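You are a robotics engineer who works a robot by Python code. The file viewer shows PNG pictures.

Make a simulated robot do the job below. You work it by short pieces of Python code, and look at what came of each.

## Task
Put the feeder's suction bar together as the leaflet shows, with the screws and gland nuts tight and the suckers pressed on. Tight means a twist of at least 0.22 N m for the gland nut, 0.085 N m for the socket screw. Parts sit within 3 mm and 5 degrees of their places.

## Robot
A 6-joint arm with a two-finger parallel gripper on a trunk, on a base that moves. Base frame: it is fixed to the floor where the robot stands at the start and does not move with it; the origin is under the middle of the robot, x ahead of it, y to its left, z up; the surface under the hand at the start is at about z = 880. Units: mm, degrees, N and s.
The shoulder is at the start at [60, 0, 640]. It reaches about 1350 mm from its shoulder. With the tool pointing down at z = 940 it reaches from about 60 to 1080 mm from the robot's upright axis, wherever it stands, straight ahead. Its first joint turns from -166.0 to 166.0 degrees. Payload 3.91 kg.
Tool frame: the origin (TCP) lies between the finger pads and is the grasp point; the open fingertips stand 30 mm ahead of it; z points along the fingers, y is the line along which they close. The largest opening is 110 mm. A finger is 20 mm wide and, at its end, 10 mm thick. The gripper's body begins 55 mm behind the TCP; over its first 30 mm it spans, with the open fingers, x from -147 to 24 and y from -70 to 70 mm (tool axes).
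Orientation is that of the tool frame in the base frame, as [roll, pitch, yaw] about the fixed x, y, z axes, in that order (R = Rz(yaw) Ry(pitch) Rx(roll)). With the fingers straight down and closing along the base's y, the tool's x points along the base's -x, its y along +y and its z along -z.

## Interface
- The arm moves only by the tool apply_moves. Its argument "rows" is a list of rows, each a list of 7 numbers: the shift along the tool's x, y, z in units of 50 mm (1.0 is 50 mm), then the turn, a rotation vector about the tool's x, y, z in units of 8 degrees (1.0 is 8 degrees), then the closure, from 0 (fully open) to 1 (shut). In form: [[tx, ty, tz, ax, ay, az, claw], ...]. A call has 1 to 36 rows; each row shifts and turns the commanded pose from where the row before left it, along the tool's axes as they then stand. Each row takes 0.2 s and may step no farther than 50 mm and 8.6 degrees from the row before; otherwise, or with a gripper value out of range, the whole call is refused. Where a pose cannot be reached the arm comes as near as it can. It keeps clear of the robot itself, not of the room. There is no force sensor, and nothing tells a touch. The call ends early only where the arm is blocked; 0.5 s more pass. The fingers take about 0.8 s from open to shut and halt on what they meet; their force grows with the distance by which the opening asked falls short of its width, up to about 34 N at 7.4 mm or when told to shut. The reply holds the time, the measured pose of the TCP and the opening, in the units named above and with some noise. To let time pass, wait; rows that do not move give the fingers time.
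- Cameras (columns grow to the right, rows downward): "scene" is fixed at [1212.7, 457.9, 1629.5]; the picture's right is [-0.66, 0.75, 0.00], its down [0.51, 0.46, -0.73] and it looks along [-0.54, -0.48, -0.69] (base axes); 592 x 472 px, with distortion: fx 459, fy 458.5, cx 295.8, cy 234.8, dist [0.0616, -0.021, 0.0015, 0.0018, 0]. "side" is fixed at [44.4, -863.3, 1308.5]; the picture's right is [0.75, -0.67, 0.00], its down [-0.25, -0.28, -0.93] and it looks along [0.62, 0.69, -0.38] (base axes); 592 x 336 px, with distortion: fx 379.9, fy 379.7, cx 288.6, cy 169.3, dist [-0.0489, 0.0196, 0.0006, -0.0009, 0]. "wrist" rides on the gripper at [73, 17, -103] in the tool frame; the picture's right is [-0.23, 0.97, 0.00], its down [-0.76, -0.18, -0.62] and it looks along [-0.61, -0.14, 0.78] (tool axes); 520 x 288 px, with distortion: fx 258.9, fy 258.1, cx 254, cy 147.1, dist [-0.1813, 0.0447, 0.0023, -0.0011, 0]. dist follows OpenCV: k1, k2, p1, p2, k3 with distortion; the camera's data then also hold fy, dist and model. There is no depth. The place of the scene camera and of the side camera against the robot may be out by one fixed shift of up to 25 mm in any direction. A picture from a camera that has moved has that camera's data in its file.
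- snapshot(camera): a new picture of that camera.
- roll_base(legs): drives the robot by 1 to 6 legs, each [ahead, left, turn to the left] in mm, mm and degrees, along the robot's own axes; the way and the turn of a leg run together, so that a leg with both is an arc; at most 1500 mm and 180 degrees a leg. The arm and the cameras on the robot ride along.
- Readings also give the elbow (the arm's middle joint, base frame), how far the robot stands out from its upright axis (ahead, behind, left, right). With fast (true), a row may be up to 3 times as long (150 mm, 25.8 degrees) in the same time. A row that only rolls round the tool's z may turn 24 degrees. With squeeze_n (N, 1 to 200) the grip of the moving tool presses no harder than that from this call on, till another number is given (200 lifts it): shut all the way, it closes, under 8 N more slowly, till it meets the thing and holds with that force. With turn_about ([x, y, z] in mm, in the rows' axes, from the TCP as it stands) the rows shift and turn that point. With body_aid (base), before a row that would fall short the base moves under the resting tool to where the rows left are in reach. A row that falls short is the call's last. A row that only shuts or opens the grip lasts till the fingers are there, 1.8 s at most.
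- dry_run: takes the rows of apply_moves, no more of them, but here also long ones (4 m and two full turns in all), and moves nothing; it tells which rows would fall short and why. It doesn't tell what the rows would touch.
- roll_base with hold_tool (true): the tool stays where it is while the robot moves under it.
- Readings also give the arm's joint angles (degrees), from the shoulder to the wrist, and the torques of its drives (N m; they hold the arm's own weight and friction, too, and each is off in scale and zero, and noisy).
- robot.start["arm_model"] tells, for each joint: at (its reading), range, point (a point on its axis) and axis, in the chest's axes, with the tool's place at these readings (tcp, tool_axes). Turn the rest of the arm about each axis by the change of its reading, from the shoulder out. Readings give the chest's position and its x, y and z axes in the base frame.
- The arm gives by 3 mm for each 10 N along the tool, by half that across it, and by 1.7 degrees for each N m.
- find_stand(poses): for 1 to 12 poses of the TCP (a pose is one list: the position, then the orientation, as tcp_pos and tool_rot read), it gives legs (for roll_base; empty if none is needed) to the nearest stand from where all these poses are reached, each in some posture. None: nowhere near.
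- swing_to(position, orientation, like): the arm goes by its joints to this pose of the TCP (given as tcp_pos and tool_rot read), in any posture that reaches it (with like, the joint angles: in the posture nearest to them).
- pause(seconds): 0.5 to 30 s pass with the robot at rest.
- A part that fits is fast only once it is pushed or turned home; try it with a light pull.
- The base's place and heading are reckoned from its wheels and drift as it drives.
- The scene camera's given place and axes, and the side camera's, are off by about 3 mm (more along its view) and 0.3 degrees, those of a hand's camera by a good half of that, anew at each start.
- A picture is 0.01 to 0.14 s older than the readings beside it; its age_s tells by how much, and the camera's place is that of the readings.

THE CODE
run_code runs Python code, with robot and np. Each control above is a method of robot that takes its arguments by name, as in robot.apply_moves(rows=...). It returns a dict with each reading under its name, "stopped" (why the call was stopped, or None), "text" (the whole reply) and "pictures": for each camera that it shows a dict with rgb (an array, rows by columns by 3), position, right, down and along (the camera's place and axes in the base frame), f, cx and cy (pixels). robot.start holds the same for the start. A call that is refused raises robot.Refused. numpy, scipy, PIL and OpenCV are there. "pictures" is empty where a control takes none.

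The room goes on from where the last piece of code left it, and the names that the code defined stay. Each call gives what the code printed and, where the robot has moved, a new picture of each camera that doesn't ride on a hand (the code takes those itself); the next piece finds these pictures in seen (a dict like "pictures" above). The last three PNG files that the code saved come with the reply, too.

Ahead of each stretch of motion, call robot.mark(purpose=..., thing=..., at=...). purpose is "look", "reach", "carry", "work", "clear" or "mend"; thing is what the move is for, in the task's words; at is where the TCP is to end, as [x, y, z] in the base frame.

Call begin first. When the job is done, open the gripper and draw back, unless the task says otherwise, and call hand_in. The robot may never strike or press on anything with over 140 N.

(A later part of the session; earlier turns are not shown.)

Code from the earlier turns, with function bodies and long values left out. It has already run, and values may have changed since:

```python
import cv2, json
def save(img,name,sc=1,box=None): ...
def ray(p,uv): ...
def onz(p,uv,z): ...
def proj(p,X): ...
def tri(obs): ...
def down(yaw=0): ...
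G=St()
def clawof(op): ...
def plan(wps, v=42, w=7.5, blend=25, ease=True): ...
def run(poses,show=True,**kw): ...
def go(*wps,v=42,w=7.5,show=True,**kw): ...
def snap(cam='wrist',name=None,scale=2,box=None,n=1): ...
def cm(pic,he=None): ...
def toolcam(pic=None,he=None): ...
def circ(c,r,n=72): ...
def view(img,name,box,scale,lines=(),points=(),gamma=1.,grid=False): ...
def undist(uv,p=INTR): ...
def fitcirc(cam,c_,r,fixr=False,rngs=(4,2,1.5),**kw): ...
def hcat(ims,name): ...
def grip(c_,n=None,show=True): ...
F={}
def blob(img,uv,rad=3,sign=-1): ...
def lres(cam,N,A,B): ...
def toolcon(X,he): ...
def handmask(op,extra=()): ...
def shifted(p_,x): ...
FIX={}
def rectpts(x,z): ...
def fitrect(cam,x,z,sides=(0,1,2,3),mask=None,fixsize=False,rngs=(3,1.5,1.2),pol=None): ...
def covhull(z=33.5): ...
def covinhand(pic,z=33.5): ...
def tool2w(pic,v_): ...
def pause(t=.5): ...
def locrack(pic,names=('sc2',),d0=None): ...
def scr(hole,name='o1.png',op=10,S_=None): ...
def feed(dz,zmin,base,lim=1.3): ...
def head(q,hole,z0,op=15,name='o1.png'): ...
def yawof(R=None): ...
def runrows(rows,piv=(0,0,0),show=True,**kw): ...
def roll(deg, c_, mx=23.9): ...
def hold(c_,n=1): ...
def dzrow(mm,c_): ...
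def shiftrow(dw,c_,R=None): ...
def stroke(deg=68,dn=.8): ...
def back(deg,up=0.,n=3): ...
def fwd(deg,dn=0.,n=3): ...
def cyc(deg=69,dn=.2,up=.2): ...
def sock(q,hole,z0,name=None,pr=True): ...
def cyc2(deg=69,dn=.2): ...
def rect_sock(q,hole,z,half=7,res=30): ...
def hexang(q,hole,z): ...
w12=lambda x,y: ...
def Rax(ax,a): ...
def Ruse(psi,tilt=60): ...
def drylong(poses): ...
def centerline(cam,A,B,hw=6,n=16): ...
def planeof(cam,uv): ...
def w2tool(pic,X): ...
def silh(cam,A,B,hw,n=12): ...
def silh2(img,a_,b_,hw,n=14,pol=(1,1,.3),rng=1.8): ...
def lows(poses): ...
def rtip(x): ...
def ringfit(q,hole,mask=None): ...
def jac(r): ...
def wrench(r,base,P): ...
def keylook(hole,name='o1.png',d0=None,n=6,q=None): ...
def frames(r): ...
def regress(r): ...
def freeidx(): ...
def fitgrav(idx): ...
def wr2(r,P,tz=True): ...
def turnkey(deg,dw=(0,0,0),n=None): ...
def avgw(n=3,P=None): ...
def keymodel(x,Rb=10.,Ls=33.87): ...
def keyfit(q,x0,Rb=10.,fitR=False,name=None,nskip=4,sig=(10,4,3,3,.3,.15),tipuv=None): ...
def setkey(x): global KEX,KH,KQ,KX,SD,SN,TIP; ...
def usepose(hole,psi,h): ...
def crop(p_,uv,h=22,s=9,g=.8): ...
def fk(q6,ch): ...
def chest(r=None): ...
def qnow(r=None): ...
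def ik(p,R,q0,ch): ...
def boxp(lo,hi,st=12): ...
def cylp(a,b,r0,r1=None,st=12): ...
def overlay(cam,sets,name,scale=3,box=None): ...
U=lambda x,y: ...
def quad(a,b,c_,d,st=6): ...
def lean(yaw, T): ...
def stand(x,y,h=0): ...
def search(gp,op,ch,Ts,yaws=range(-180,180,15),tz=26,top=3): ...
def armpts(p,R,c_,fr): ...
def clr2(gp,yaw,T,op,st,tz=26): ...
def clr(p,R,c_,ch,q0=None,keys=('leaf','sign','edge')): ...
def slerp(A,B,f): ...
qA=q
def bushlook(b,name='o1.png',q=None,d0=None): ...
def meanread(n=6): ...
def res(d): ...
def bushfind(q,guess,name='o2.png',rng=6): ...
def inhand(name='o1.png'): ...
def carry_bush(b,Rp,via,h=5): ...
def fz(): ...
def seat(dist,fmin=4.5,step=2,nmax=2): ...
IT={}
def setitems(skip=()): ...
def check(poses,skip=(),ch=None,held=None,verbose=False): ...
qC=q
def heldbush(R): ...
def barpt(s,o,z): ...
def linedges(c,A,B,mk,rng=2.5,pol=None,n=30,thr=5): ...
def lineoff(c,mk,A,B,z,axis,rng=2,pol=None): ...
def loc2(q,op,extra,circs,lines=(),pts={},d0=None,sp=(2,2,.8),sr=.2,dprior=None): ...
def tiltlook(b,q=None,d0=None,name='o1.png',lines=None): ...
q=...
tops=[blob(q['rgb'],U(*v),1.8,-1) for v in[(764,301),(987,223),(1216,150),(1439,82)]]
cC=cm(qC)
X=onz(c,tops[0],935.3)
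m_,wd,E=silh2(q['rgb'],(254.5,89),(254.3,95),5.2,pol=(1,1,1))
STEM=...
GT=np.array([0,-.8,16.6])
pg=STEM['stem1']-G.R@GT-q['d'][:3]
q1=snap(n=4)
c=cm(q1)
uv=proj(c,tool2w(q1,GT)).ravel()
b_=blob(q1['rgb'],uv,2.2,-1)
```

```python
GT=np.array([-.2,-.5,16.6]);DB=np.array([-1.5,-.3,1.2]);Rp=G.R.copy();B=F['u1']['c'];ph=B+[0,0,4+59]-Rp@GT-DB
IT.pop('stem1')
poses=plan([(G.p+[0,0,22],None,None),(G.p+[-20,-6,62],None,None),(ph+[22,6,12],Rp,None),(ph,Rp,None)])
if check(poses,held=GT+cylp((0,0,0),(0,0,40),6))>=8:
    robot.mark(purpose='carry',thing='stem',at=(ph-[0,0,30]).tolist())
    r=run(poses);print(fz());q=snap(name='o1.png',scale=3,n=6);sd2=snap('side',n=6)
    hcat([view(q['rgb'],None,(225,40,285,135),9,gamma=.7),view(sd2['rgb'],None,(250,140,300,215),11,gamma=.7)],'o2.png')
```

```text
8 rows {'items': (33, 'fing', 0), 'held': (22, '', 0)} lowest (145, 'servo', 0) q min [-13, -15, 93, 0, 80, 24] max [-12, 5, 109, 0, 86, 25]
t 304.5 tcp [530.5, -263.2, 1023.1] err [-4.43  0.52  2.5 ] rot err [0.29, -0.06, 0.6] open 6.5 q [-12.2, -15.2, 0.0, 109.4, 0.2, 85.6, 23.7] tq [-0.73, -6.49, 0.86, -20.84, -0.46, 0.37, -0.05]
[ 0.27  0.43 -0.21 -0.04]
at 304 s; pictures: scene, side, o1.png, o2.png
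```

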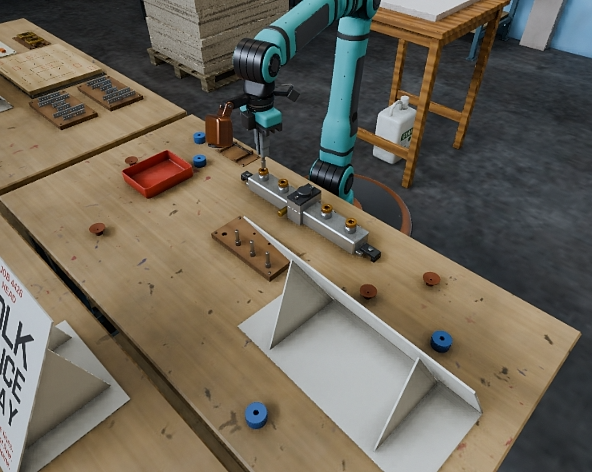

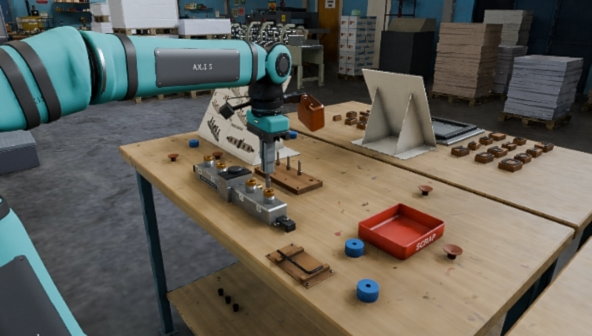

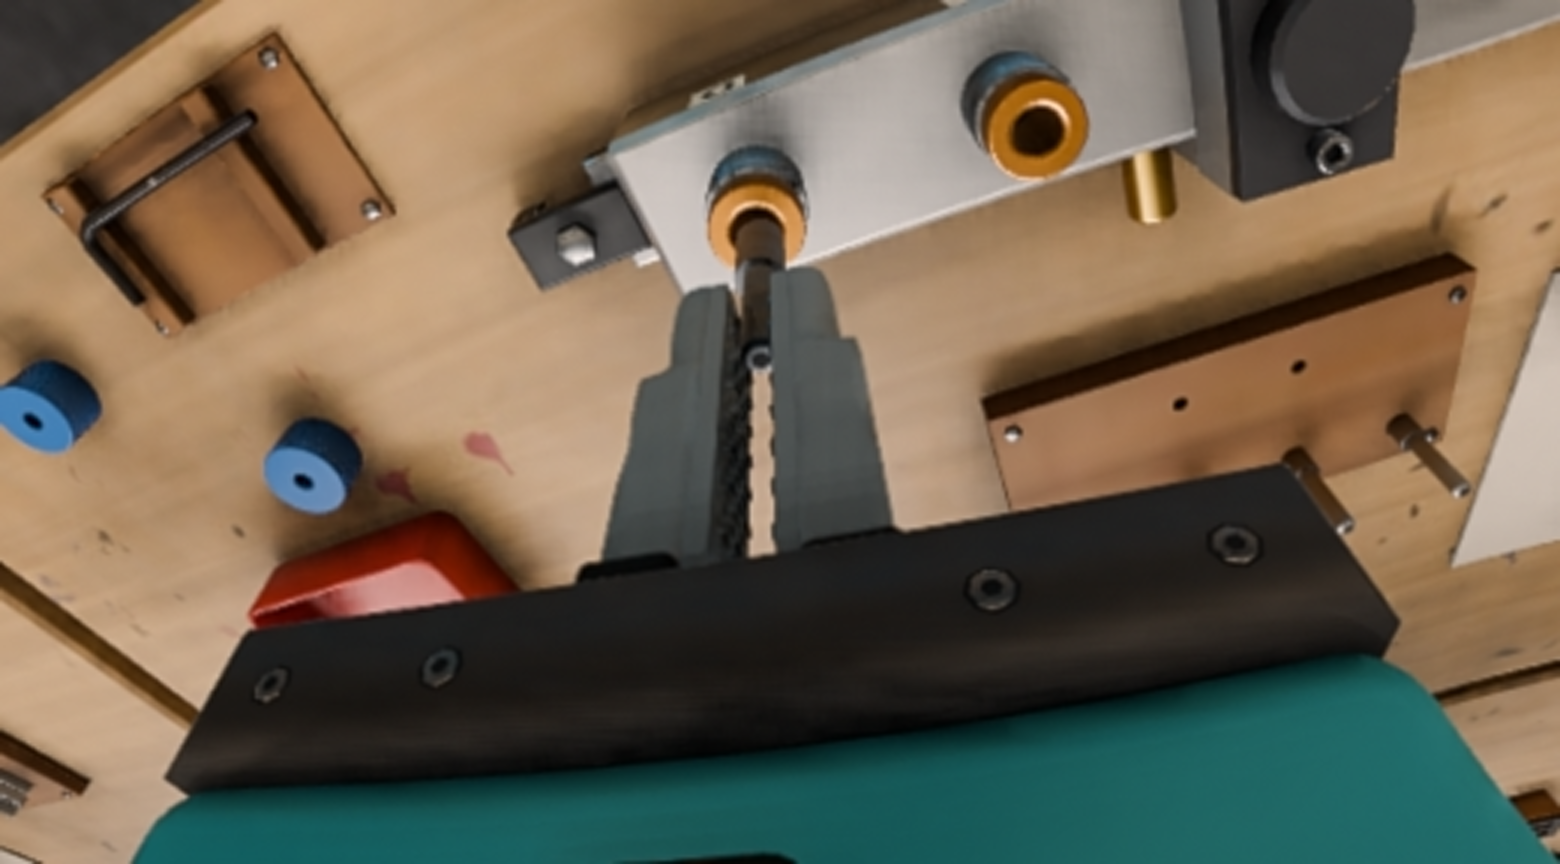

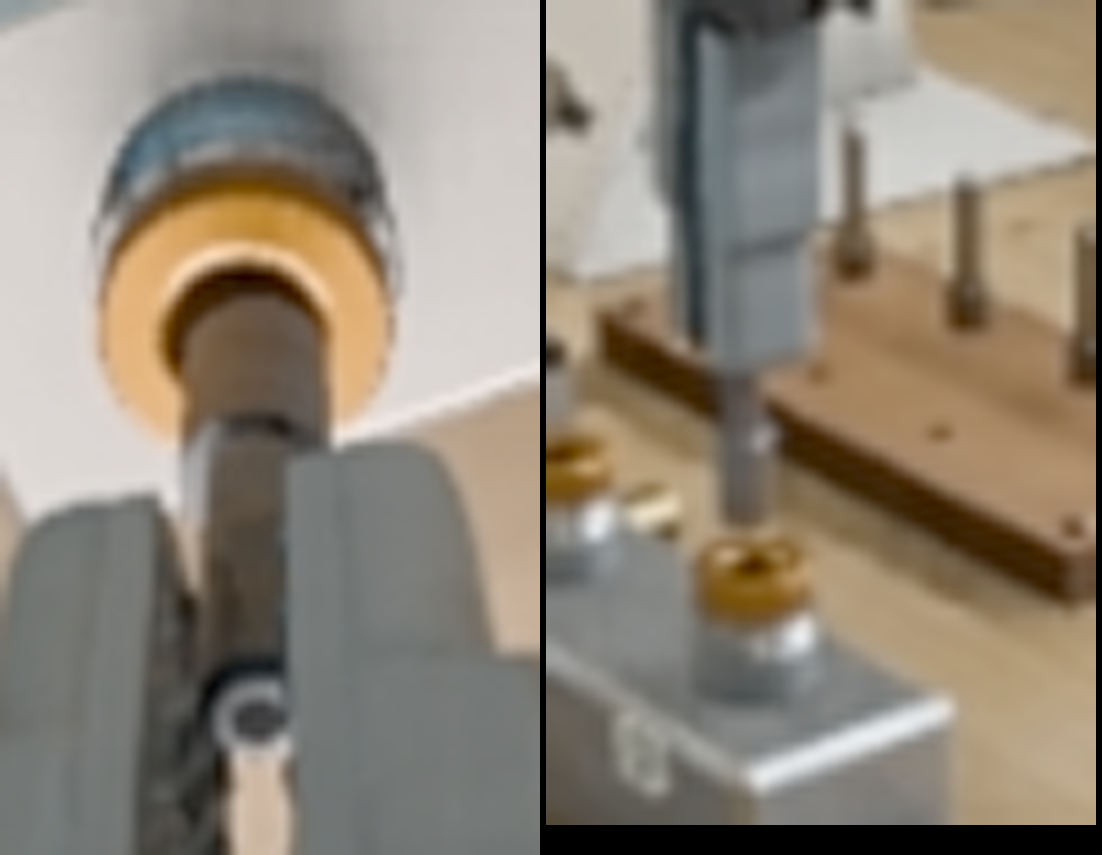

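```python
LM=['u1','u2','u3','u4','b1f','b2f','b3f','b4f','r1','r2','db','dt']
SX=[GT+cylp((0,0,0),(0,0,56),6.3,st=6)]
LN=[(barpt(-172,25,917.4),barpt(-28,25,917.4)),(barpt(-172,-24.7,917.4),barpt(-28,-24.7,917.4))]
ob=loc2(q,6.5,SX,LM,[],{'rh1':2.2,'rh2':2.2},[*DB,-.2,.1,.3]);c=cm(q)
fu=fitcirc(c,F['u1']['c'],6.9,fixr=True,pol=(1,1,1),mask=handmask(6.5,SX),rngs=(2,1.5));fo=fitcirc(c,F['u1']['c'],12.3,pol=(-.5,0,1),arc=(0,110),mask=handmask(6.5,SX),rngs=(2,1.5))
f2=fitcirc(c,F['u2']['c'],6.9,pol=(1,1,1),rngs=(2,1.5));print('u1',fu['c']-F['b1']['c'],fo['c']-F['b1']['c'],'u2',f2['c']-F['b2']['c'],f2['r'])
tb=blob(q['rgb'],proj(c,tool2w(q,GT)).ravel(),2.2,-1);top=onz(c,tb,tool2w(q,GT)[2]);print('top in tool',w2tool(q,top),'top-bore',top-fu['c'])
for L in(52,54,56):
    fb=fitcirc(c,top-[0,0,L],6.0,fixr=True,pol=(-.3,-1,-1),arc=(0,70),rngs=(2,1.5),thr=3);print(L,fb['c']-top,fb['n'])
m_,wd,E=silh2(q['rgb'],(253,81),(253,86),8,pol=(1,1,0),n=8);print('width',wd.mean()*np.linalg.norm(top-[0,0,42]-c['position'])/259,'mid',m_.mean(0),proj(c,top-[0,0,46]))
cs=shifted(sd2,FIX['side'])
hcat([view(q['rgb'],None,(225,40,285,135),9,[proj(c,circ(top-[0,0,z],r_)) for z,r_ in[(0,2.8),(31,6),(54,6)]]+[proj(c,circ(fu['c'],6.9))],[fb['e'],fu['e'],E],gamma=.7),view(sd2['rgb'],None,(250,160,290,205),18,[proj(cs,circ(top-[0,0,z],r_)) for z,r_ in[(31,6),(54,6)]]+[proj(cs,circ(fu['c'],12.4))],gamma=.7)],'o1.png')
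```

```text
loc2 132 d [-2.68  1.88  3.28 -0.09 -0.12  0.42] tcp [ 532.25 -261.84 1023.88] cost 103 ['u2', 'b1f', 'b2f', 'r2', 'db', 'dt', 'rh1', 'rh2']
u1 [ 1.77 -0.94  8.03] [-0.13  0.24  8.03] u2 [ 1.13 -0.12  7.94] 6.596639222273075
top in tool [-0.54 -0.21 16.6 ] top-bore [-2.42  2.96 65.08]
52 [ -0.28  -0.32 -52.  ] 14
54 [  0.42  -0.68 -54.  ] 13
56 [  1.15  -1.06 -56.  ] 14
width 11.74528993975716 mid [252.8  83.5] [253.58  84.19]
at 304 s; pictures: o1.png
```

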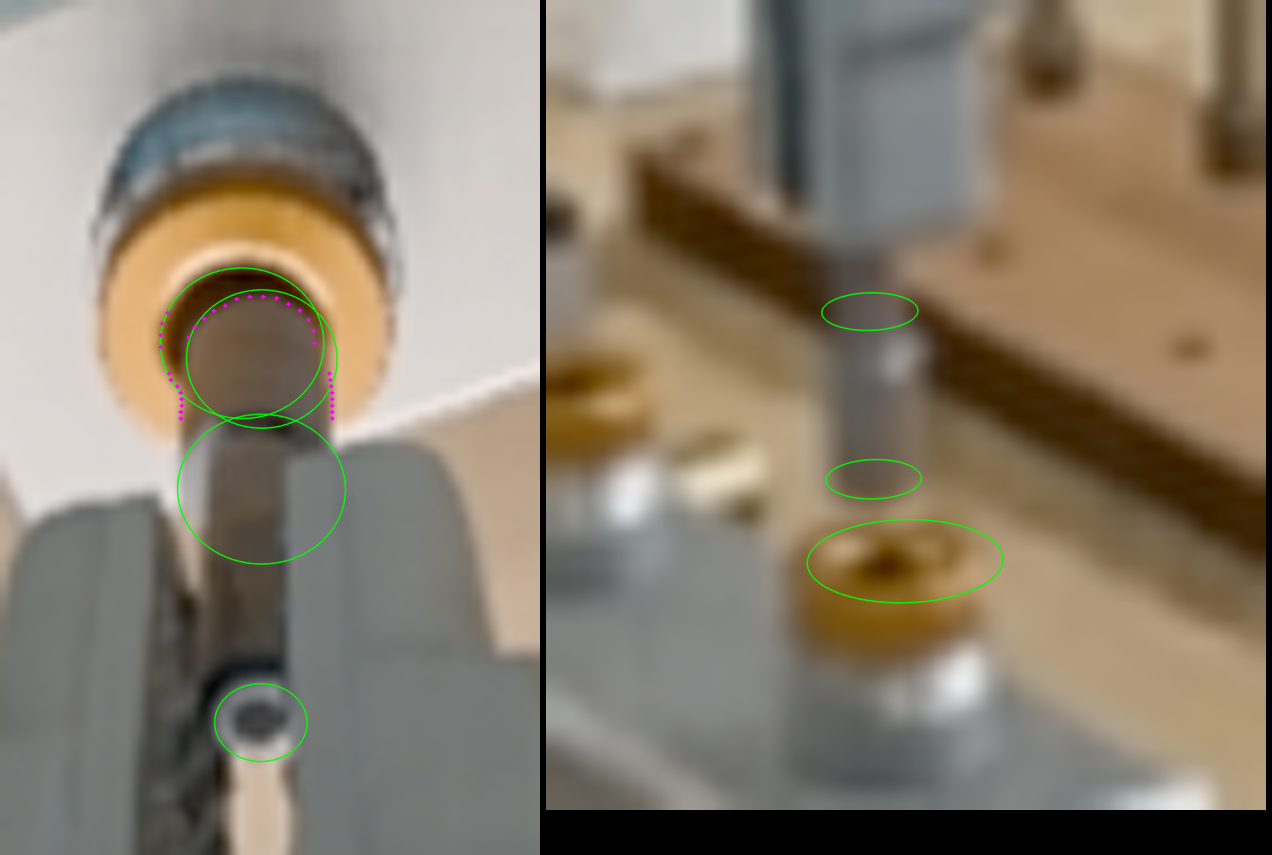

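```python
SL=53.5
for k in '1234': F['u'+k]['c'][:2]=F['b'+k]['c'][:2]+[.2,-.2]
def stemlook(k,name='o1.png',q=None,d0=None):
    q=q or snap(n=5);SX=[GT+cylp((0,0,0),(0,0,SL+1),6.3,st=6)];mk=handmask(6.5,SX)
    d0=G.lastd if d0 is None else d0
    ob=loc2(q,6.5,SX+[w2tool(dict(q,d=np.array(d0,float)),X_) for X_ in []],[l for l in LM if l!='u'+k],[],{'rh1':2.2,'rh2':2.2},d0,dprior=[*DB,-.15,.05,.35],sp=(2,2,1));c=cm(q)
    U_=F['u'+k]['c'];fo=fitcirc(c,U_,12.3,fixr=True,pol=(-.5,0,1),arc=(0,115),mask=mk,rngs=(2.5,2,1.5));ff=fitcirc(c,F['b'+k+'f']['c'],13.5,fixr=True,pol=(1,1,1),arc=(0,65),rngs=(2,1.5))
    t0=tool2w(q,GT);tb=blob(q['rgb'],proj(c,t0).ravel(),2.2,-1);top=onz(c,tb,t0[2])
    a_,b_=proj(c,t0-[0,0,49]).ravel(),proj(c,t0-[0,0,39]).ravel();m_,wd,E=silh2(q['rgb'],a_,b_,8.2,pol=(1,1,0),n=8);ok=np.abs(wd-16.5)<1.6
    dy=np.median(lres(toolcam(q),undist(m_[ok]),GT,GT+[0,0,50]))*.7 if ok.sum()>2 else np.nan
    fb=fitcirc(c,t0-[0,0,SL],5.9,fixr=True,pol=(-.3,-1,-1),arc=(0,70),rngs=(2,1.5),thr=3) if t0[2]-SL>U_[2]+.5 else None
    bc=(fo['c'][:2]+ff['c'][:2])/2
    print('top in tool',w2tool(q,top),'side off %.2f'%dy,'end in tool',None if fb is None else w2tool(q,fb['c']),'bush',fo['c'][:2]-F['b'+k]['c'][:2],'foot',ff['c'][:2]-F['b'+k]['c'][:2])
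    q['e']=tool2w(q,GT+[0,0,SL])-[*bc,U_[2]];print('end-bore',q['e'])
    if name:
        uv=proj(c,t0).ravel();box=(uv[0]-28,uv[1]-78,uv[0]+28,uv[1]+10)
        hcat([view(q['rgb'],None,box,9,[proj(c,circ(t0-[0,0,z],r_)) for z,r_ in[(0,2.8),(SL,5.9)]]+[proj(c,circ([*bc,U_[2]],r_)) for r_ in(6.9,12.3)],[fo['e'],E],gamma=.7),view(q['rgb'],None,box,9,gamma=.7)],name)
    return q
GT=np.array([-.4,-.65,16.6])
q=stemlook('1',None,q,q['d']);e=q['e']
go((G.p+[-.8*e[0],-.9*e[1],-(e[2]-3)],None,None));q=stemlook('1')
```

```text
loc2 132 d [-2.72  1.91  3.35 -0.11 -0.13  0.42] tcp [ 532.21 -261.81 1023.95] cost 102 ['u2', 'b1f', 'b2f', 'r2', 'db', 'dt', 'rh1', 'rh2']
top in tool [-0.54 -0.21 16.6 ] side off 0.07 end in tool [-0.65 -0.72 70.1 ] bush [-1.6   0.83] foot [-0.09  0.06]
end-bore [ 0.05  1.09 11.65]
t 305.1 tcp [531.2, -266.1, 1015.8] err [-3.69 -1.4   3.85] rot err [0.22, 0.06, 0.6] open 6.5 q [-12.0, -15.2, 0.0, 110.2, 0.2, 84.9, 23.4] tq [-0.05, -7.37, 0.97, -20.59, -0.43, 0.23, -0.03]
loc2 134 d [-2.44  0.77  3.98 -0.08 -0.08  0.45] tcp [ 532.45 -263.94 1015.93] cost 109 ['u2', 'b1f', 'b2f', 'r2', 'db', 'dt', 'rh1', 'rh2']
top in tool [-0.54 -0.25 16.6 ] side off 0.12 end in tool [-1.14 -0.29 70.1 ] bush [-1.88  0.99] foot [-0.12  0.04]
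end-bore [ 0.38 -1.06  3.63]
at 305 s; pictures: scene, side, o1.png
```

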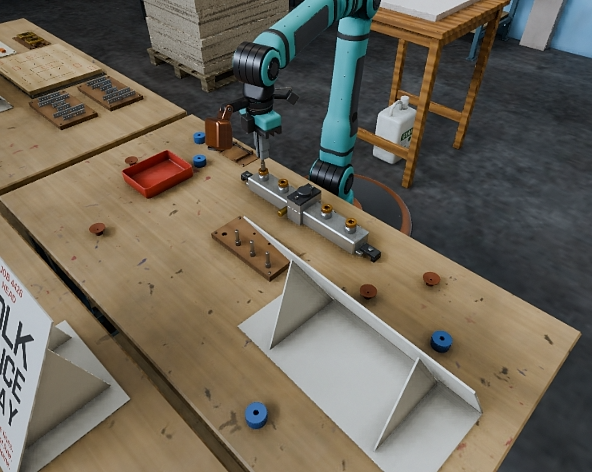

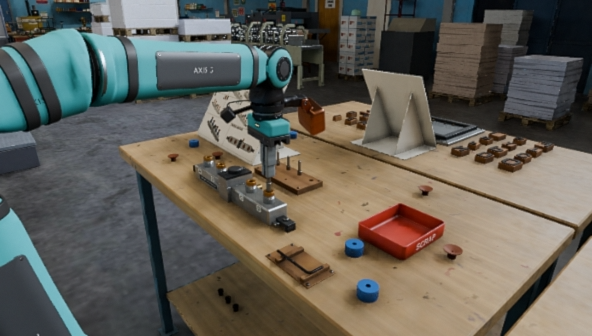

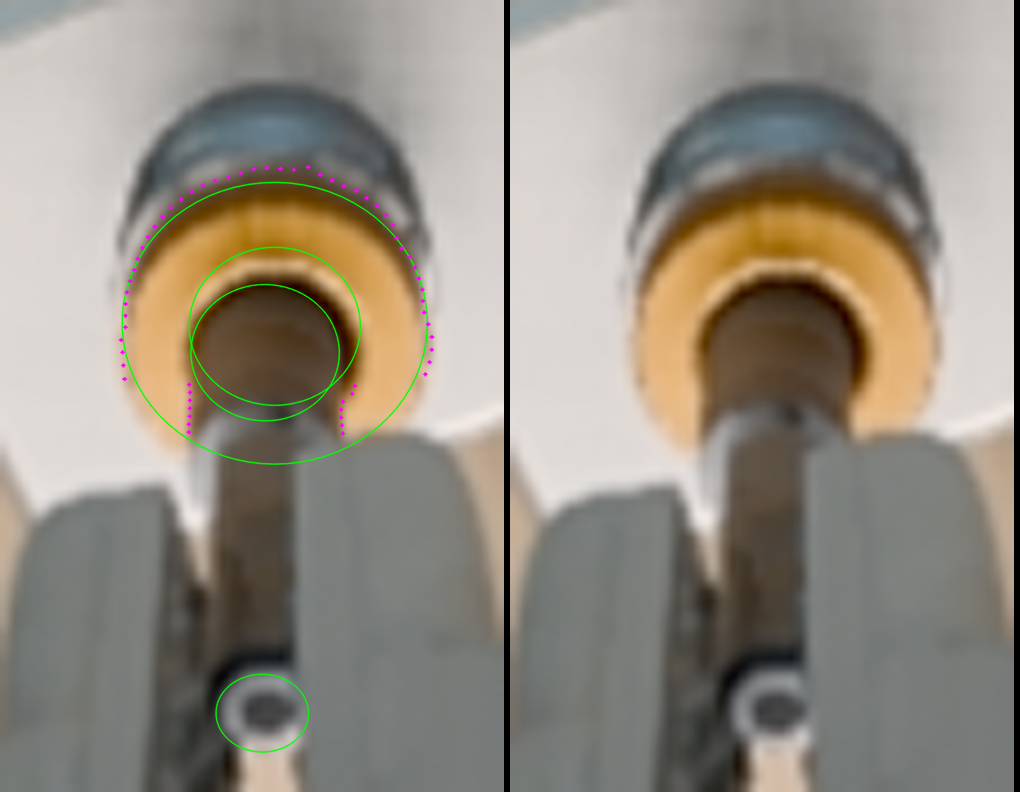

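```python
def stemlook(k,name='o1.png',q=None,d0=None):
    q=q or snap(n=5);SX=[GT+cylp((0,0,0),(0,0,SL+1),6.3,st=6)];mk=handmask(6.5,SX)
    d0=G.lastd if d0 is None else d0
    ob=loc2(q,6.5,SX,[l for l in LM if l!='u'+k],[],{'rh1':2.2,'rh2':2.2},d0,dprior=[*DB,-.15,.05,.35],sp=(2,2,.7));c=cm(q)
    U_=F['u'+k]['c'];ff=fitcirc(c,F['b'+k+'f']['c'],13.5,fixr=True,pol=(1,1,1),arc=(0,65),rngs=(2,1.5))
    fo=fitcirc(c,U_,12.0,fixr=True,pol=(-1,-.7,0),arc=(0,50),rngs=(2,1.5));fi=fitcirc(c,U_,6.6,fixr=True,pol=(1,1,1),arc=(0,70),rngs=(2,1.5))
    t0=tool2w(q,GT);tb=blob(q['rgb'],proj(c,t0).ravel(),2.2,-1);top=onz(c,tb,t0[2])
    a_,b_=proj(c,t0-[0,0,45]).ravel(),proj(c,t0-[0,0,37]).ravel();m_,wd,E=silh2(q['rgb'],a_,b_,8.4,pol=(1,1,0),n=8);ok=np.abs(wd-17)<1.6
    dy=np.median(lres(toolcam(q),undist(m_[ok]),GT,GT+[0,0,50]))*.7 if ok.sum()>2 else np.nan
    bc=(fi['c'][:2]+ff['c'][:2])/2
    print('top in tool',w2tool(q,top),'side off %.2f'%dy,'flange',fo['c'][:2]-F['b'+k]['c'][:2],'bore',fi['c'][:2]-F['b'+k]['c'][:2],'foot',ff['c'][:2]-F['b'+k]['c'][:2])
    q['e']=tool2w(q,GT+[0,0,SL])-[*bc,U_[2]];print('end-bore',q['e'])
    if name:
        uv=proj(c,t0).ravel();box=(uv[0]-28,uv[1]-78,uv[0]+28,uv[1]+10)
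        hcat([view(q['rgb'],None,box,9,[proj(c,circ(t0-[0,0,z],r_)) for z,r_ in[(0,2.8),(SL,5.9)]]+[proj(c,circ([*bc,U_[2]],r_)) for r_ in(6.6,12.0)],[fo['e'],fi['e'],E],gamma=.7),view(q['rgb'],None,box,9,gamma=.7)],name)
    return q
for k in '1234': F['u'+k]['r']=6.75
q=stemlook('1',None,q)
go((G.p+[.1,.5,-6.5],None,None));print(fz());q=stemlook('1')
```

```text
loc2 134 d [-2.41  0.74  3.8  -0.03 -0.08  0.45] tcp [ 532.47 -263.97 1015.75] cost 118 ['u2', 'b1f', 'b2f', 'r2', 'db', 'dt', 'rh1', 'rh2']
top in tool [-0.54 -0.25 16.6 ] side off 0.10 flange [ 0.61 -0.09] bore [ 0.55 -0.2 ] foot [-0.14  0.11]
end-bore [-0.79 -0.47  3.45]
t 305.8 tcp [530.9, -265.3, 1008.9] err [-4.09 -1.1   3.45] rot err [0.33, 0.13, 0.5] open 6.5 q [-12.0, -15.1, 0.0, 110.9, 0.3, 84.2, 23.4] tq [-0.81, -7.89, 1.08, -20.41, -0.45, 0.22, 0.05]
[-0.1   0.33 -0.05  0.06]
loc2 135 d [-1.89  0.41  3.46  0.01 -0.06  0.42] tcp [ 533.1  -263.79 1008.91] cost 114 ['u2', 'b1f', 'b2f', 'r2', 'db', 'dt', 'rh1', 'rh2']
top in tool [-0.51 -0.32 16.6 ] side off 0.14 flange [ 0.75 -0.29] bore [ 0.58 -0.41] foot [-0.08  0.11]
end-bore [-0.24 -0.15 -3.39]
at 306 s; pictures: scene, side, o1.png
```

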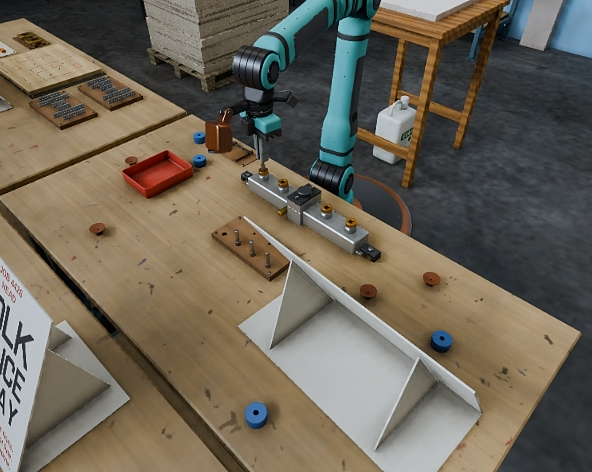

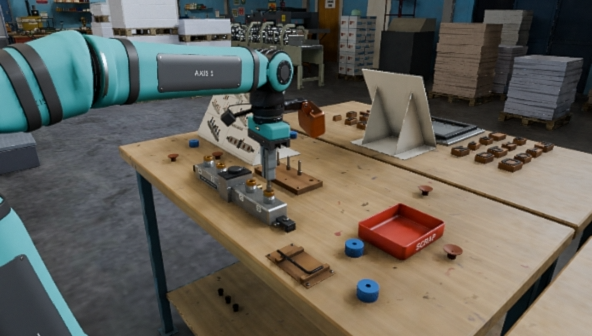

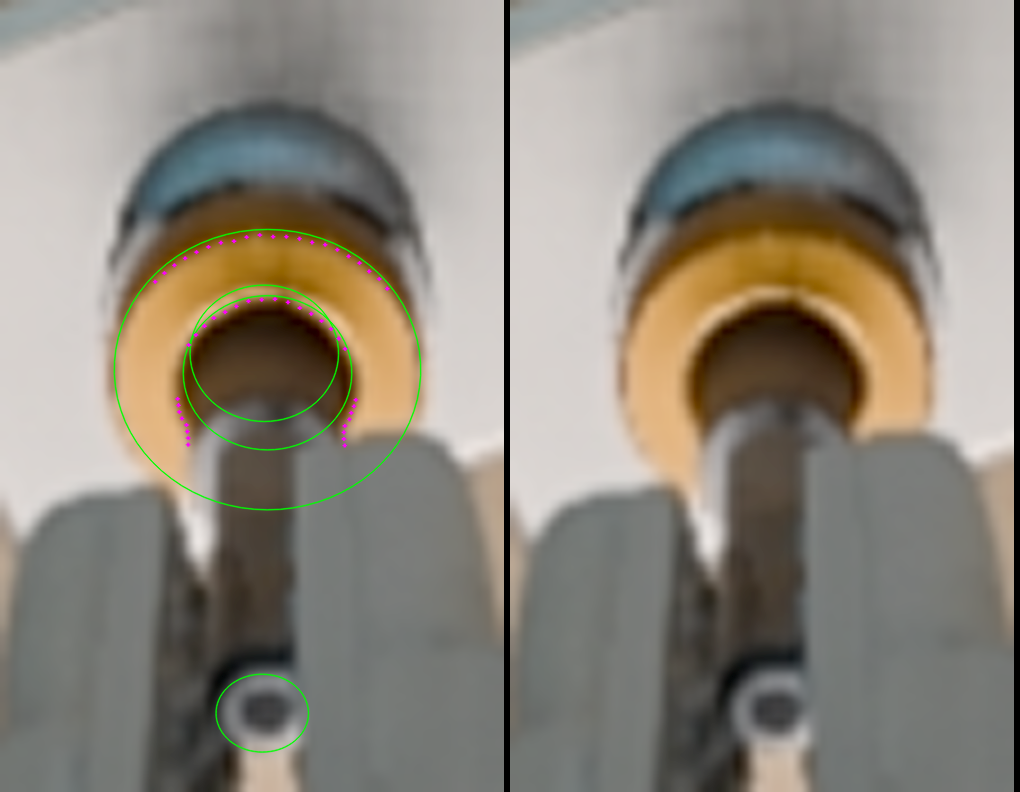

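```python
robot.mark(purpose='work',thing='stem',at=(G.p-[0,0,20]).tolist())
w_=seat(16,fmin=3.5,step=2.5,nmax=3);q=stemlook('1')
```

```text
t 306.8 tcp [532.4, -264.9, 992.9] err [-2.59 -0.7   3.45] rot err [0.43, 0.11, 0.5] open 6.5 q [-11.9, -15.1, 0.0, 112.5, 0.3, 82.5, 23.3] tq [1.2, -6.52, 0.49, -20.58, -0.66, 0.14, -0.02]
[-0.9   1.43  0.41 -0.  ]
t 307.3 tcp [531.3, -265.8, 990.8] err [-3.69 -1.6   3.85] rot err [0.43, 0.11, 0.5] open 6.5 q [-11.9, -15.1, 0.0, 112.7, 0.4, 82.3, 23.2] tq [0.75, -6.67, 0.63, -19.93, -0.81, 0.1, -0.02]
[-1.08  1.94  1.31 -0.01]
t 307.7 tcp [531.5, -266.1, 988.9] err [-3.49 -1.9   4.45] rot err [0.43, 0.11, 0.5] open 6.5 q [-11.9, -15.1, 0.0, 112.9, 0.4, 82.1, 23.2] tq [0.65, -5.78, 1.21, -19.04, -0.88, 0.07, -0.02]
[-1.31  2.15  3.03 -0.02]
t 308.2 tcp [531.4, -266.1, 988.9] err [-3.59 -1.9   6.95] rot err [0.43, 0.11, 0.5] open 6.5 q [-11.9, -15.0, 0.0, 112.9, 0.4, 82.0, 23.3] tq [-0.22, -1.18, 0.93, -15.48, -0.71, -0.09, 0.01]
[-2.14  1.04 10.49  0.01]
loc2 136 d [-2.01  0.02  6.42  0.26 -0.12  0.43] tcp [ 532.98 -264.18  988.37] cost 173 ['u2', 'b1f', 'b2f', 'r2', 'db', 'dt', 'rh1', 'rh2']
top in tool [-0.48 -0.34 16.6 ] side off nan flange [ 0.83 -0.41] bore [ 0.59 -0.27] foot [-0.09  0.19]
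end-bore [ -0.28  -0.34 -23.93]
at 308 s; pictures: scene, side, o1.png
```

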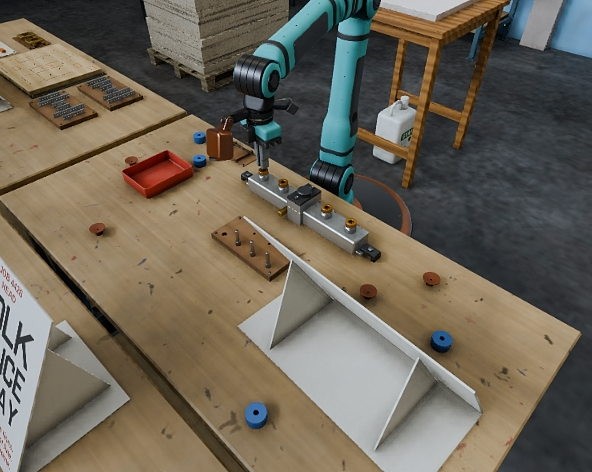

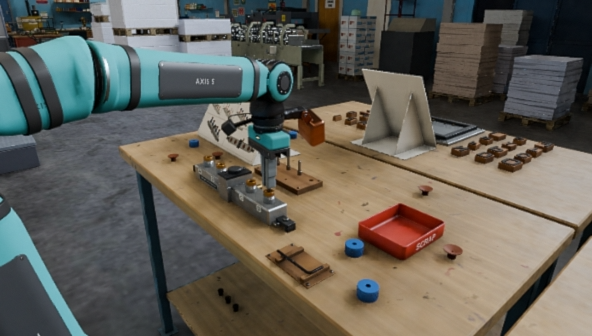

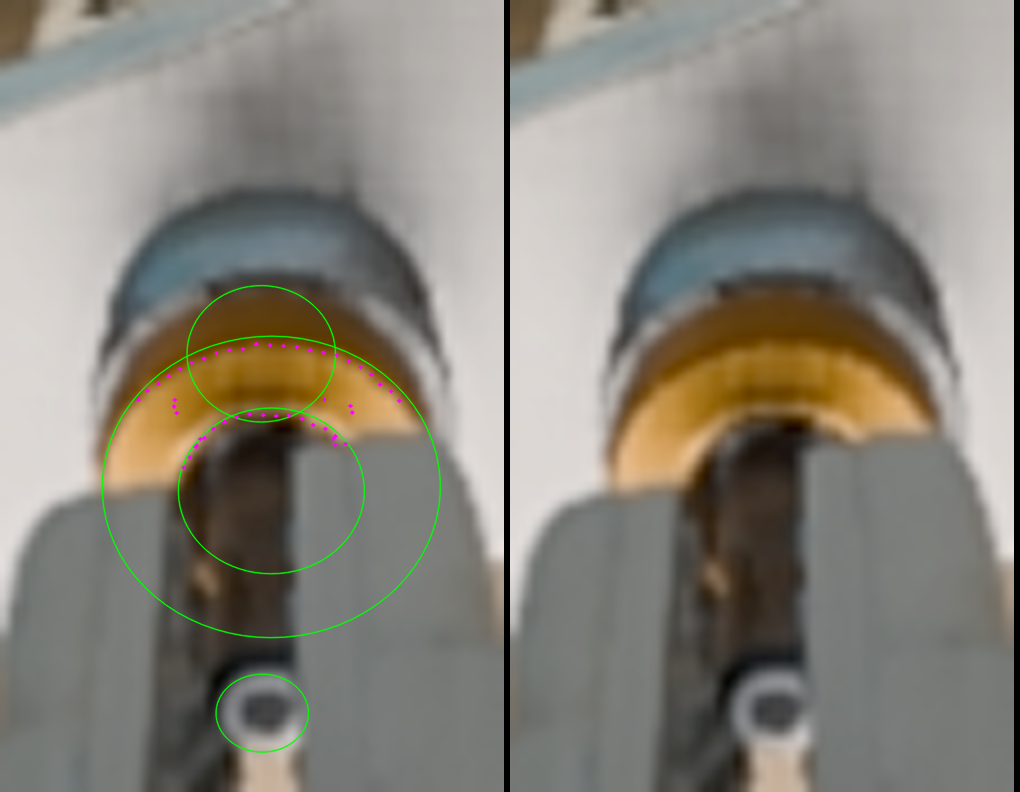

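```python
DR=np.array([-1.5,0,1.7]);GT0=np.array([0,-.8,16.6])
def placed(k): IT['st'+k]=cylp((*F['b'+k]['c'][:2],942),(*F['b'+k]['c'][:2],972),4,st=5)
def nextstem(k,nm,Rg,via=None):
    global GT
    pg=STEM[nm]-Rg@GT0-DR;c0=G.c;G.c=clawof(17)
    poses=plan([(G.p+[0,0,30],None,None)]+(via or [(.5*(G.p+pg)*[1,1,0]+[0,0,1012],slerp(G.R,Rg,.6),None)])+[(pg+[-8,0,36],Rg,None),(pg+[0,0,20],Rg,None),(pg,Rg,None)]);G.c=c0
    if check(poses,skip=[nm,'b'+k])<12: return None
    robot.mark(purpose='clear',thing='stem',at=(G.p+[0,0,30]).tolist());grip(clawof(17),show=False);placed(k)
    robot.mark(purpose='reach',thing='stem',at=pg.tolist());run(poses);print(wr2(G.r,G.p));grip(1,25);print(wr2(G.r,G.p));IT.pop(nm)
    q1=snap(n=4);q1['d']=np.r_[DR,0,0,.3];c=cm(q1);uv=proj(c,tool2w(q1,GT0)).ravel()
    im=cv2.GaussianBlur(q1['rgb'].astype(np.float32)[...,2],(0,0),1);b_=blob(q1['rgb'],uv+[1,.3],2.2,-1);g=w2tool(q1,onz(c,b_,936.5));print('top in tool',g)
    ff=fitcirc(c,[*STEM[nm][:2],892.7],6.1,fixr=True,pol=(1,1,1),arc=(0,70),rngs=(3,2,1.5));print('foot in tool',w2tool(q1,ff['c']))
    view(c['rgb'],'o1.png',(uv[0]-25,uv[1]-55,uv[0]+25,uv[1]+15),12,[],[b_,ff['e']],gamma=.7);GT=np.array([g[0]+.1,-.65,16.6]);return q1
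q1=nextstem('1','stem2',down(-12))
```

```text
8 rows {'leaf': (102, 'body', 7), 'items': (23, 'fing', 7)} lowest (125, 'servo', 7) q min [-17, -15, 92, 0, 78, 24] max [-12, 7, 111, 0, 84, 29]
t 311.4 tcp [733.7, -153.0, 954.9] err [-3.37  1.42  3.5 ] rot err [0.26, 0.25, 0.4] open 16.9 q [-17.7, 6.7, 0.0, 94.4, 0.2, 79.0, 29.2] tq [0.11, -30.31, 0.83, -20.79, -0.45, 0.25, -0.08]
[-0.41  0.32  0.27 -0.06]
t 312.2 tcp [734.5, -154.0, 953.8] err [-2.57  0.42  2.4 ] rot err [-0.02, 0.41, 0.5] open 6.7 q [-17.7, 6.8, 0.0, 94.3, 0.2, 79.1, 29.1] tq [-0.36, -31.29, 0.84, -19.86, -0.52, 0.4, 0.02]
[0.46 0.78 0.77 0.02]
top in tool [ 2.12 -0.3  16.6 ]
foot in tool [ 2.14  0.41 60.4 ]
at 312 s; pictures: scene, side, o1.png
```

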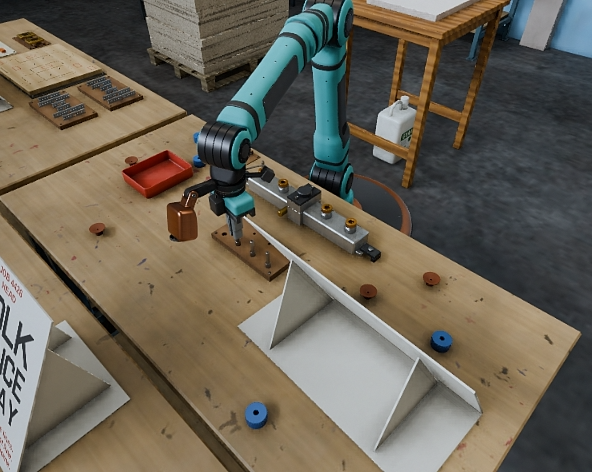

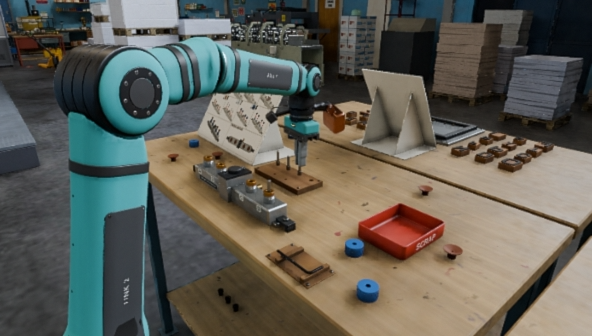

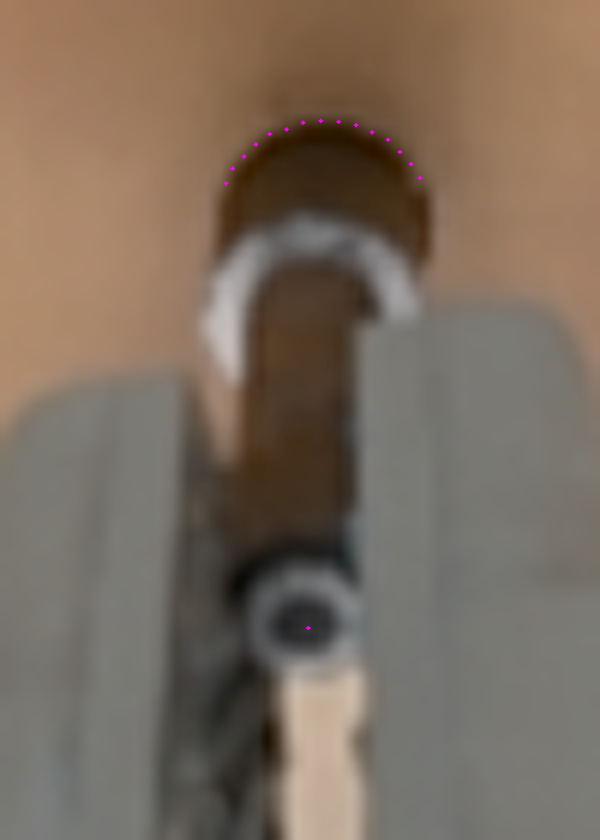

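```python
DB=np.array([-2.1,.5,2.8])
def carrystem(k,Rp,via=None):
    B=F['u'+k]['c'];ph=B+[0,0,5+SL]-Rp@GT-DB
    poses=plan([(G.p+[0,0,20],None,None)]+(via or [(G.p+[-22,-4,60],None,None)])+[(ph+[20,4,12],Rp,None),(ph,Rp,None)])
    if check(poses,skip=['b'+k,'rack'],held=GT+cylp((0,0,0),(0,0,SL),6))<8: return None
    robot.mark(purpose='carry',thing='stem',at=(ph-[0,0,28]).tolist());run(poses);print(fz())
    return stemlook(k,d0=[*DB,-.1,0,.4])
q=carrystem('2',down(-12));save(q['rgb'],'o2.png',2)
```

```text
7 rows {'leaf': (104, 'body', 0), 'items': (35, 'fing', 0), 'held': (26, '', 6)} lowest (147, 'servo', 0) q min [-20, -12, 91, 0, 81, 29] max [-17, 7, 108, 0, 85, 32]
t 314.2 tcp [538.2, -193.3, 1018.5] err [-3.24 -1.38  4.  ] rot err [-0.02, 0.41, 0.5] open 6.7 q [-20.4, -12.5, 0.0, 107.8, 0.2, 84.9, 31.9] tq [-0.33, -10.52, 0.51, -20.53, -0.31, 0.4, -0.01]
[ 0.67 -0.03 -0.26  0.  ]
loc2 138 d [-1.73 -0.21  2.83 -0.32  0.06  0.4 ] tcp [ 539.71 -192.13 1017.33] cost 155 ['u1', 'u3', 'b1f', 'b2f', 'b3f', 'r1', 'r2', 'db', 'dt', 'rh1', 'rh2']
top in tool [ 1.99 -0.28 16.6 ] side off 0.68 flange [ 0.82 -0.24] bore [ 0.81 -0.25] foot [0.01 0.22]
end-bore [ 0.09 -1.29  5.03]
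at 314 s; pictures: scene, side, o1.png, o2.png
```

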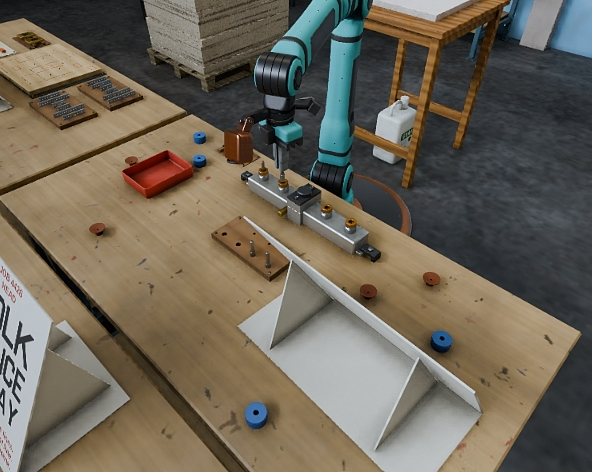

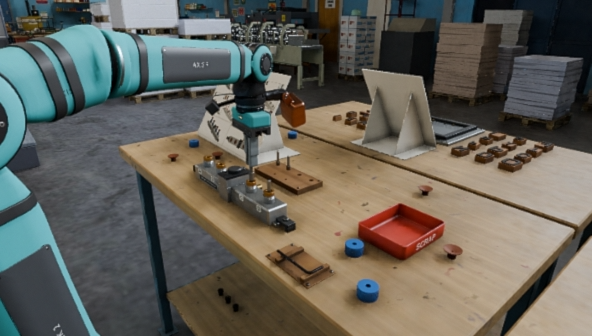

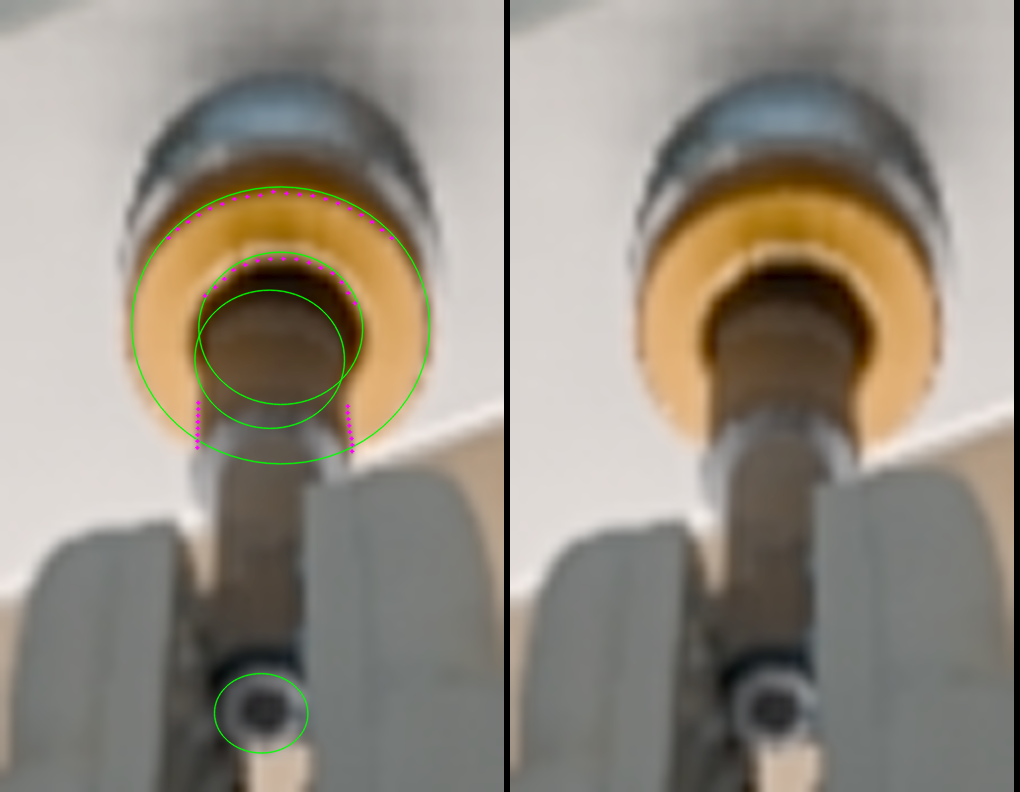

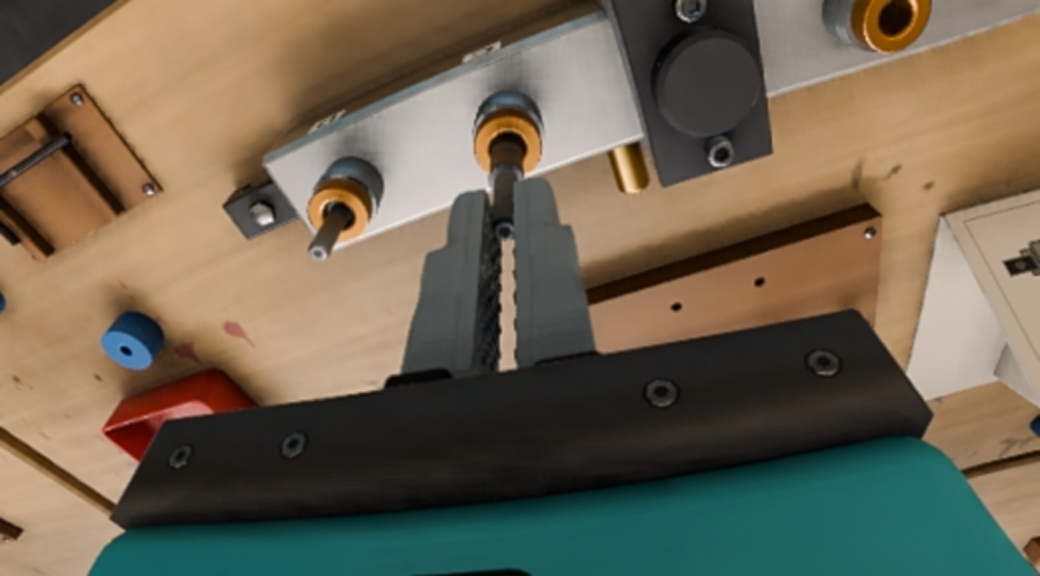

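```python
def putstem(k,corr,h):
    go((G.p+[corr[0],corr[1],-h-3],None,None));w_=fz();print(w_)
    if w_[2]>2.5: return stemlook(k)
    q=stemlook(k,None)
    robot.mark(purpose='work',thing='stem',at=(G.p-[0,0,22]).tolist())
    seat(23.9+q['e'][2]+1.2,fmin=3.5,step=1.5,nmax=2);return stemlook(k)
q=putstem('2',(.3,.8),5)
```

```text
t 314.9 tcp [537.7, -191.8, 1009.9] err [-4.04 -0.68  3.4 ] rot err [0.14, 0.69, 0.4] open 6.7 q [-20.5, -12.3, 0.0, 108.5, 0.3, 84.3, 31.9] tq [0.84, -8.9, 1.1, -21.39, -0.62, 0.04, -0.05]
[-1.62  0.71 -0.35 -0.03]
loc2 139 d [-1.98  0.06  2.81 -0.24  0.19  0.39] tcp [ 539.76 -191.06 1009.31] cost 164 ['u1', 'u3', 'b1f', 'b2f', 'b3f', 'r1', 'r2', 'db', 'dt', 'rh1', 'rh2']
top in tool [ 2.01 -0.26 16.6 ] side off 0.36 flange [ 1.27 -0.21] bore [ 1.13 -0.13] foot [-0.01  0.16]
end-bore [-0.17 -0.16 -2.98]
t 315.9 tcp [538.2, -191.6, 989.6] err [-3.54 -0.48  5.22] rot err [0.12, 0.59, 0.4] open 6.7 q [-20.5, -12.2, 0.0, 110.5, 0.3, 82.0, 31.9] tq [0.78, -6.91, 0.82, -16.7, -0.71, -0.03, -0.04]
[-1.71  1.03  7.37 -0.02]
loc2 140 d [-1.97 -0.14  4.49 -0.23  0.04  0.29] tcp [ 539.77 -191.26  988.87] cost 181 ['u1', 'u3', 'b1f', 'b2f', 'b3f', 'r1', 'r2', 'db', 'dt']
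top in tool [ 2.04 -0.27 16.6 ] side off -0.13 flange [ 1.28 -0.32] bore [ 1.01 -0.54] foot [0.06 0.13]
end-bore [  0.05  -0.12 -23.43]
at 316 s; pictures: scene, side, o1.png
```

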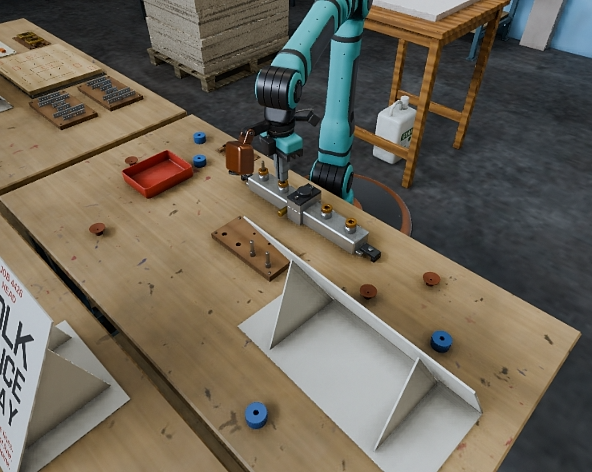

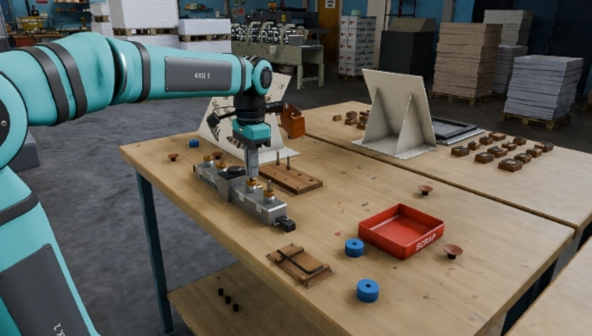

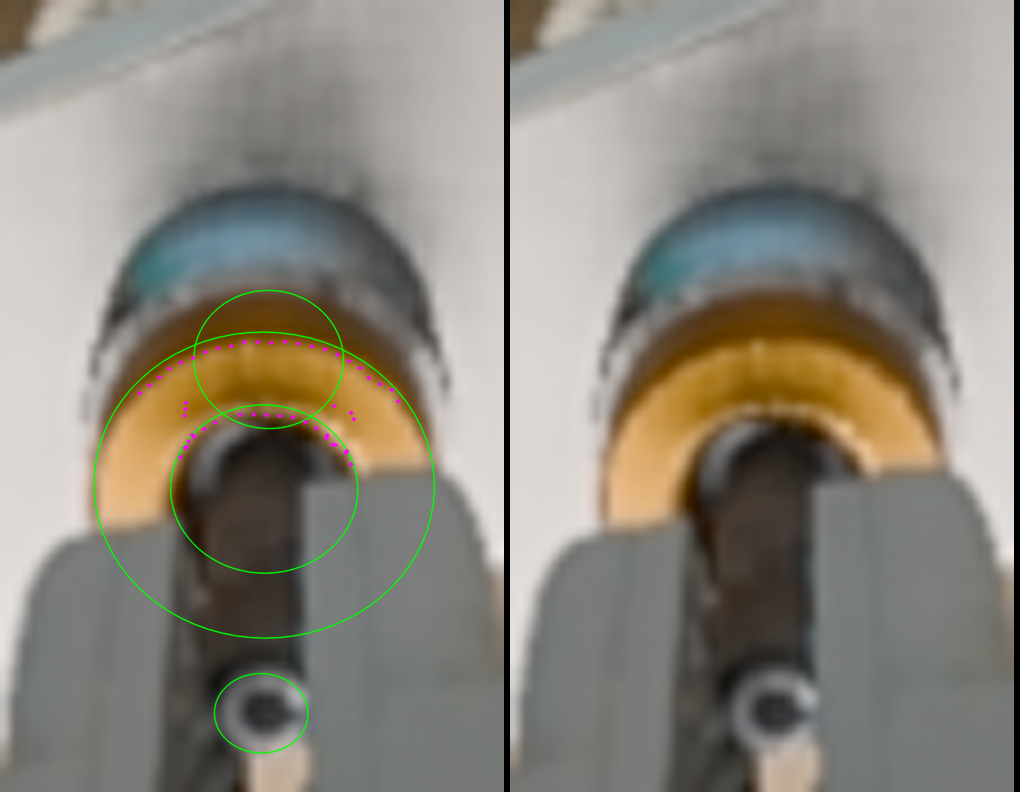

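```python
DR=np.array([-.7,-.3,1.7])
q1=nextstem('2','stem3',down(-15))
if q1 is not None and abs(GT[0])<4.5 and 5.5<G.r['opening']<8:
    import shutil;shutil.copy('o1.png','o3.png')
    q=carrystem('3',down(-12));save(q['rgb'],'o2.png',2)
```

```text
8 rows {'leaf': (53, 'body', 7), 'items': (23, 'fing', 7)} lowest (125, 'servo', 7) q min [-21, -12, 91, 0, 79, 32] max [-20, 9, 109, 0, 84, 36]
t 318.7 tcp [733.8, -102.5, 952.5] err [-5.11  2.53  1.1 ] rot err [-0.05, 0.22, 0.7] open 17.0 q [-21.9, 8.5, 0.0, 92.4, -0.1, 79.2, 36.3] tq [-0.64, -33.42, 0.77, -20.44, -0.36, 0.33, -0.05]
[ 0.36 -0.13  0.02 -0.04]
t 319.5 tcp [734.1, -102.3, 952.6] err [-4.81  2.73  1.2 ] rot err [0.1, -0.03, 0.6] open 6.8 q [-21.9, 8.4, 0.0, 92.5, 0.0, 78.9, 36.3] tq [0.22, -33.06, 0.62, -20.6, -0.38, 0.44, -0.07]
[ 0.63  0.36 -0.08 -0.05]
top in tool [-1.53 -0.78 16.6 ]
foot in tool [-0.51 -1.11 60.4 ]
8 rows {'leaf': (55, 'body', 0), 'items': (35, 'fing', 0), 'held': (26, '', 7)} lowest (145, 'servo', 0) q min [-35, -6, 89, 0, 81, 36] max [-21, 9, 102, 0, 85, 47]
t 321.6 tcp [538.9, -48.8, 1018.8] err [-5.46 -0.92  4.3 ] rot err [0.08, 0.39, 0.6] open 6.8 q [-35.1, -5.9, 0.0, 101.7, 0.3, 84.3, 46.6] tq [0.28, -16.95, 1.03, -20.64, -0.41, 0.38, -0.1]
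[ 0.2   0.26  0.06 -0.08]
loc2 142 d [-4.64 -0.33  2.89 -0.11 -0.03  0.45] tcp [ 539.72  -48.21 1017.39] cost 238 ['u1', 'u2', 'u4', 'b1f', 'b2f', 'b3f', 'b4f', 'r1', 'r2', 'db', 'dt']
top in tool [-1.63 -0.7  16.6 ] side off -0.13 flange [-0.19  0.38] bore [-0.22  0.22] foot [0.04 0.12]
end-bore [-2.21 -1.33  5.09]
at 322 s; pictures: scene, side, o3.png, o1.png, o2.png
```

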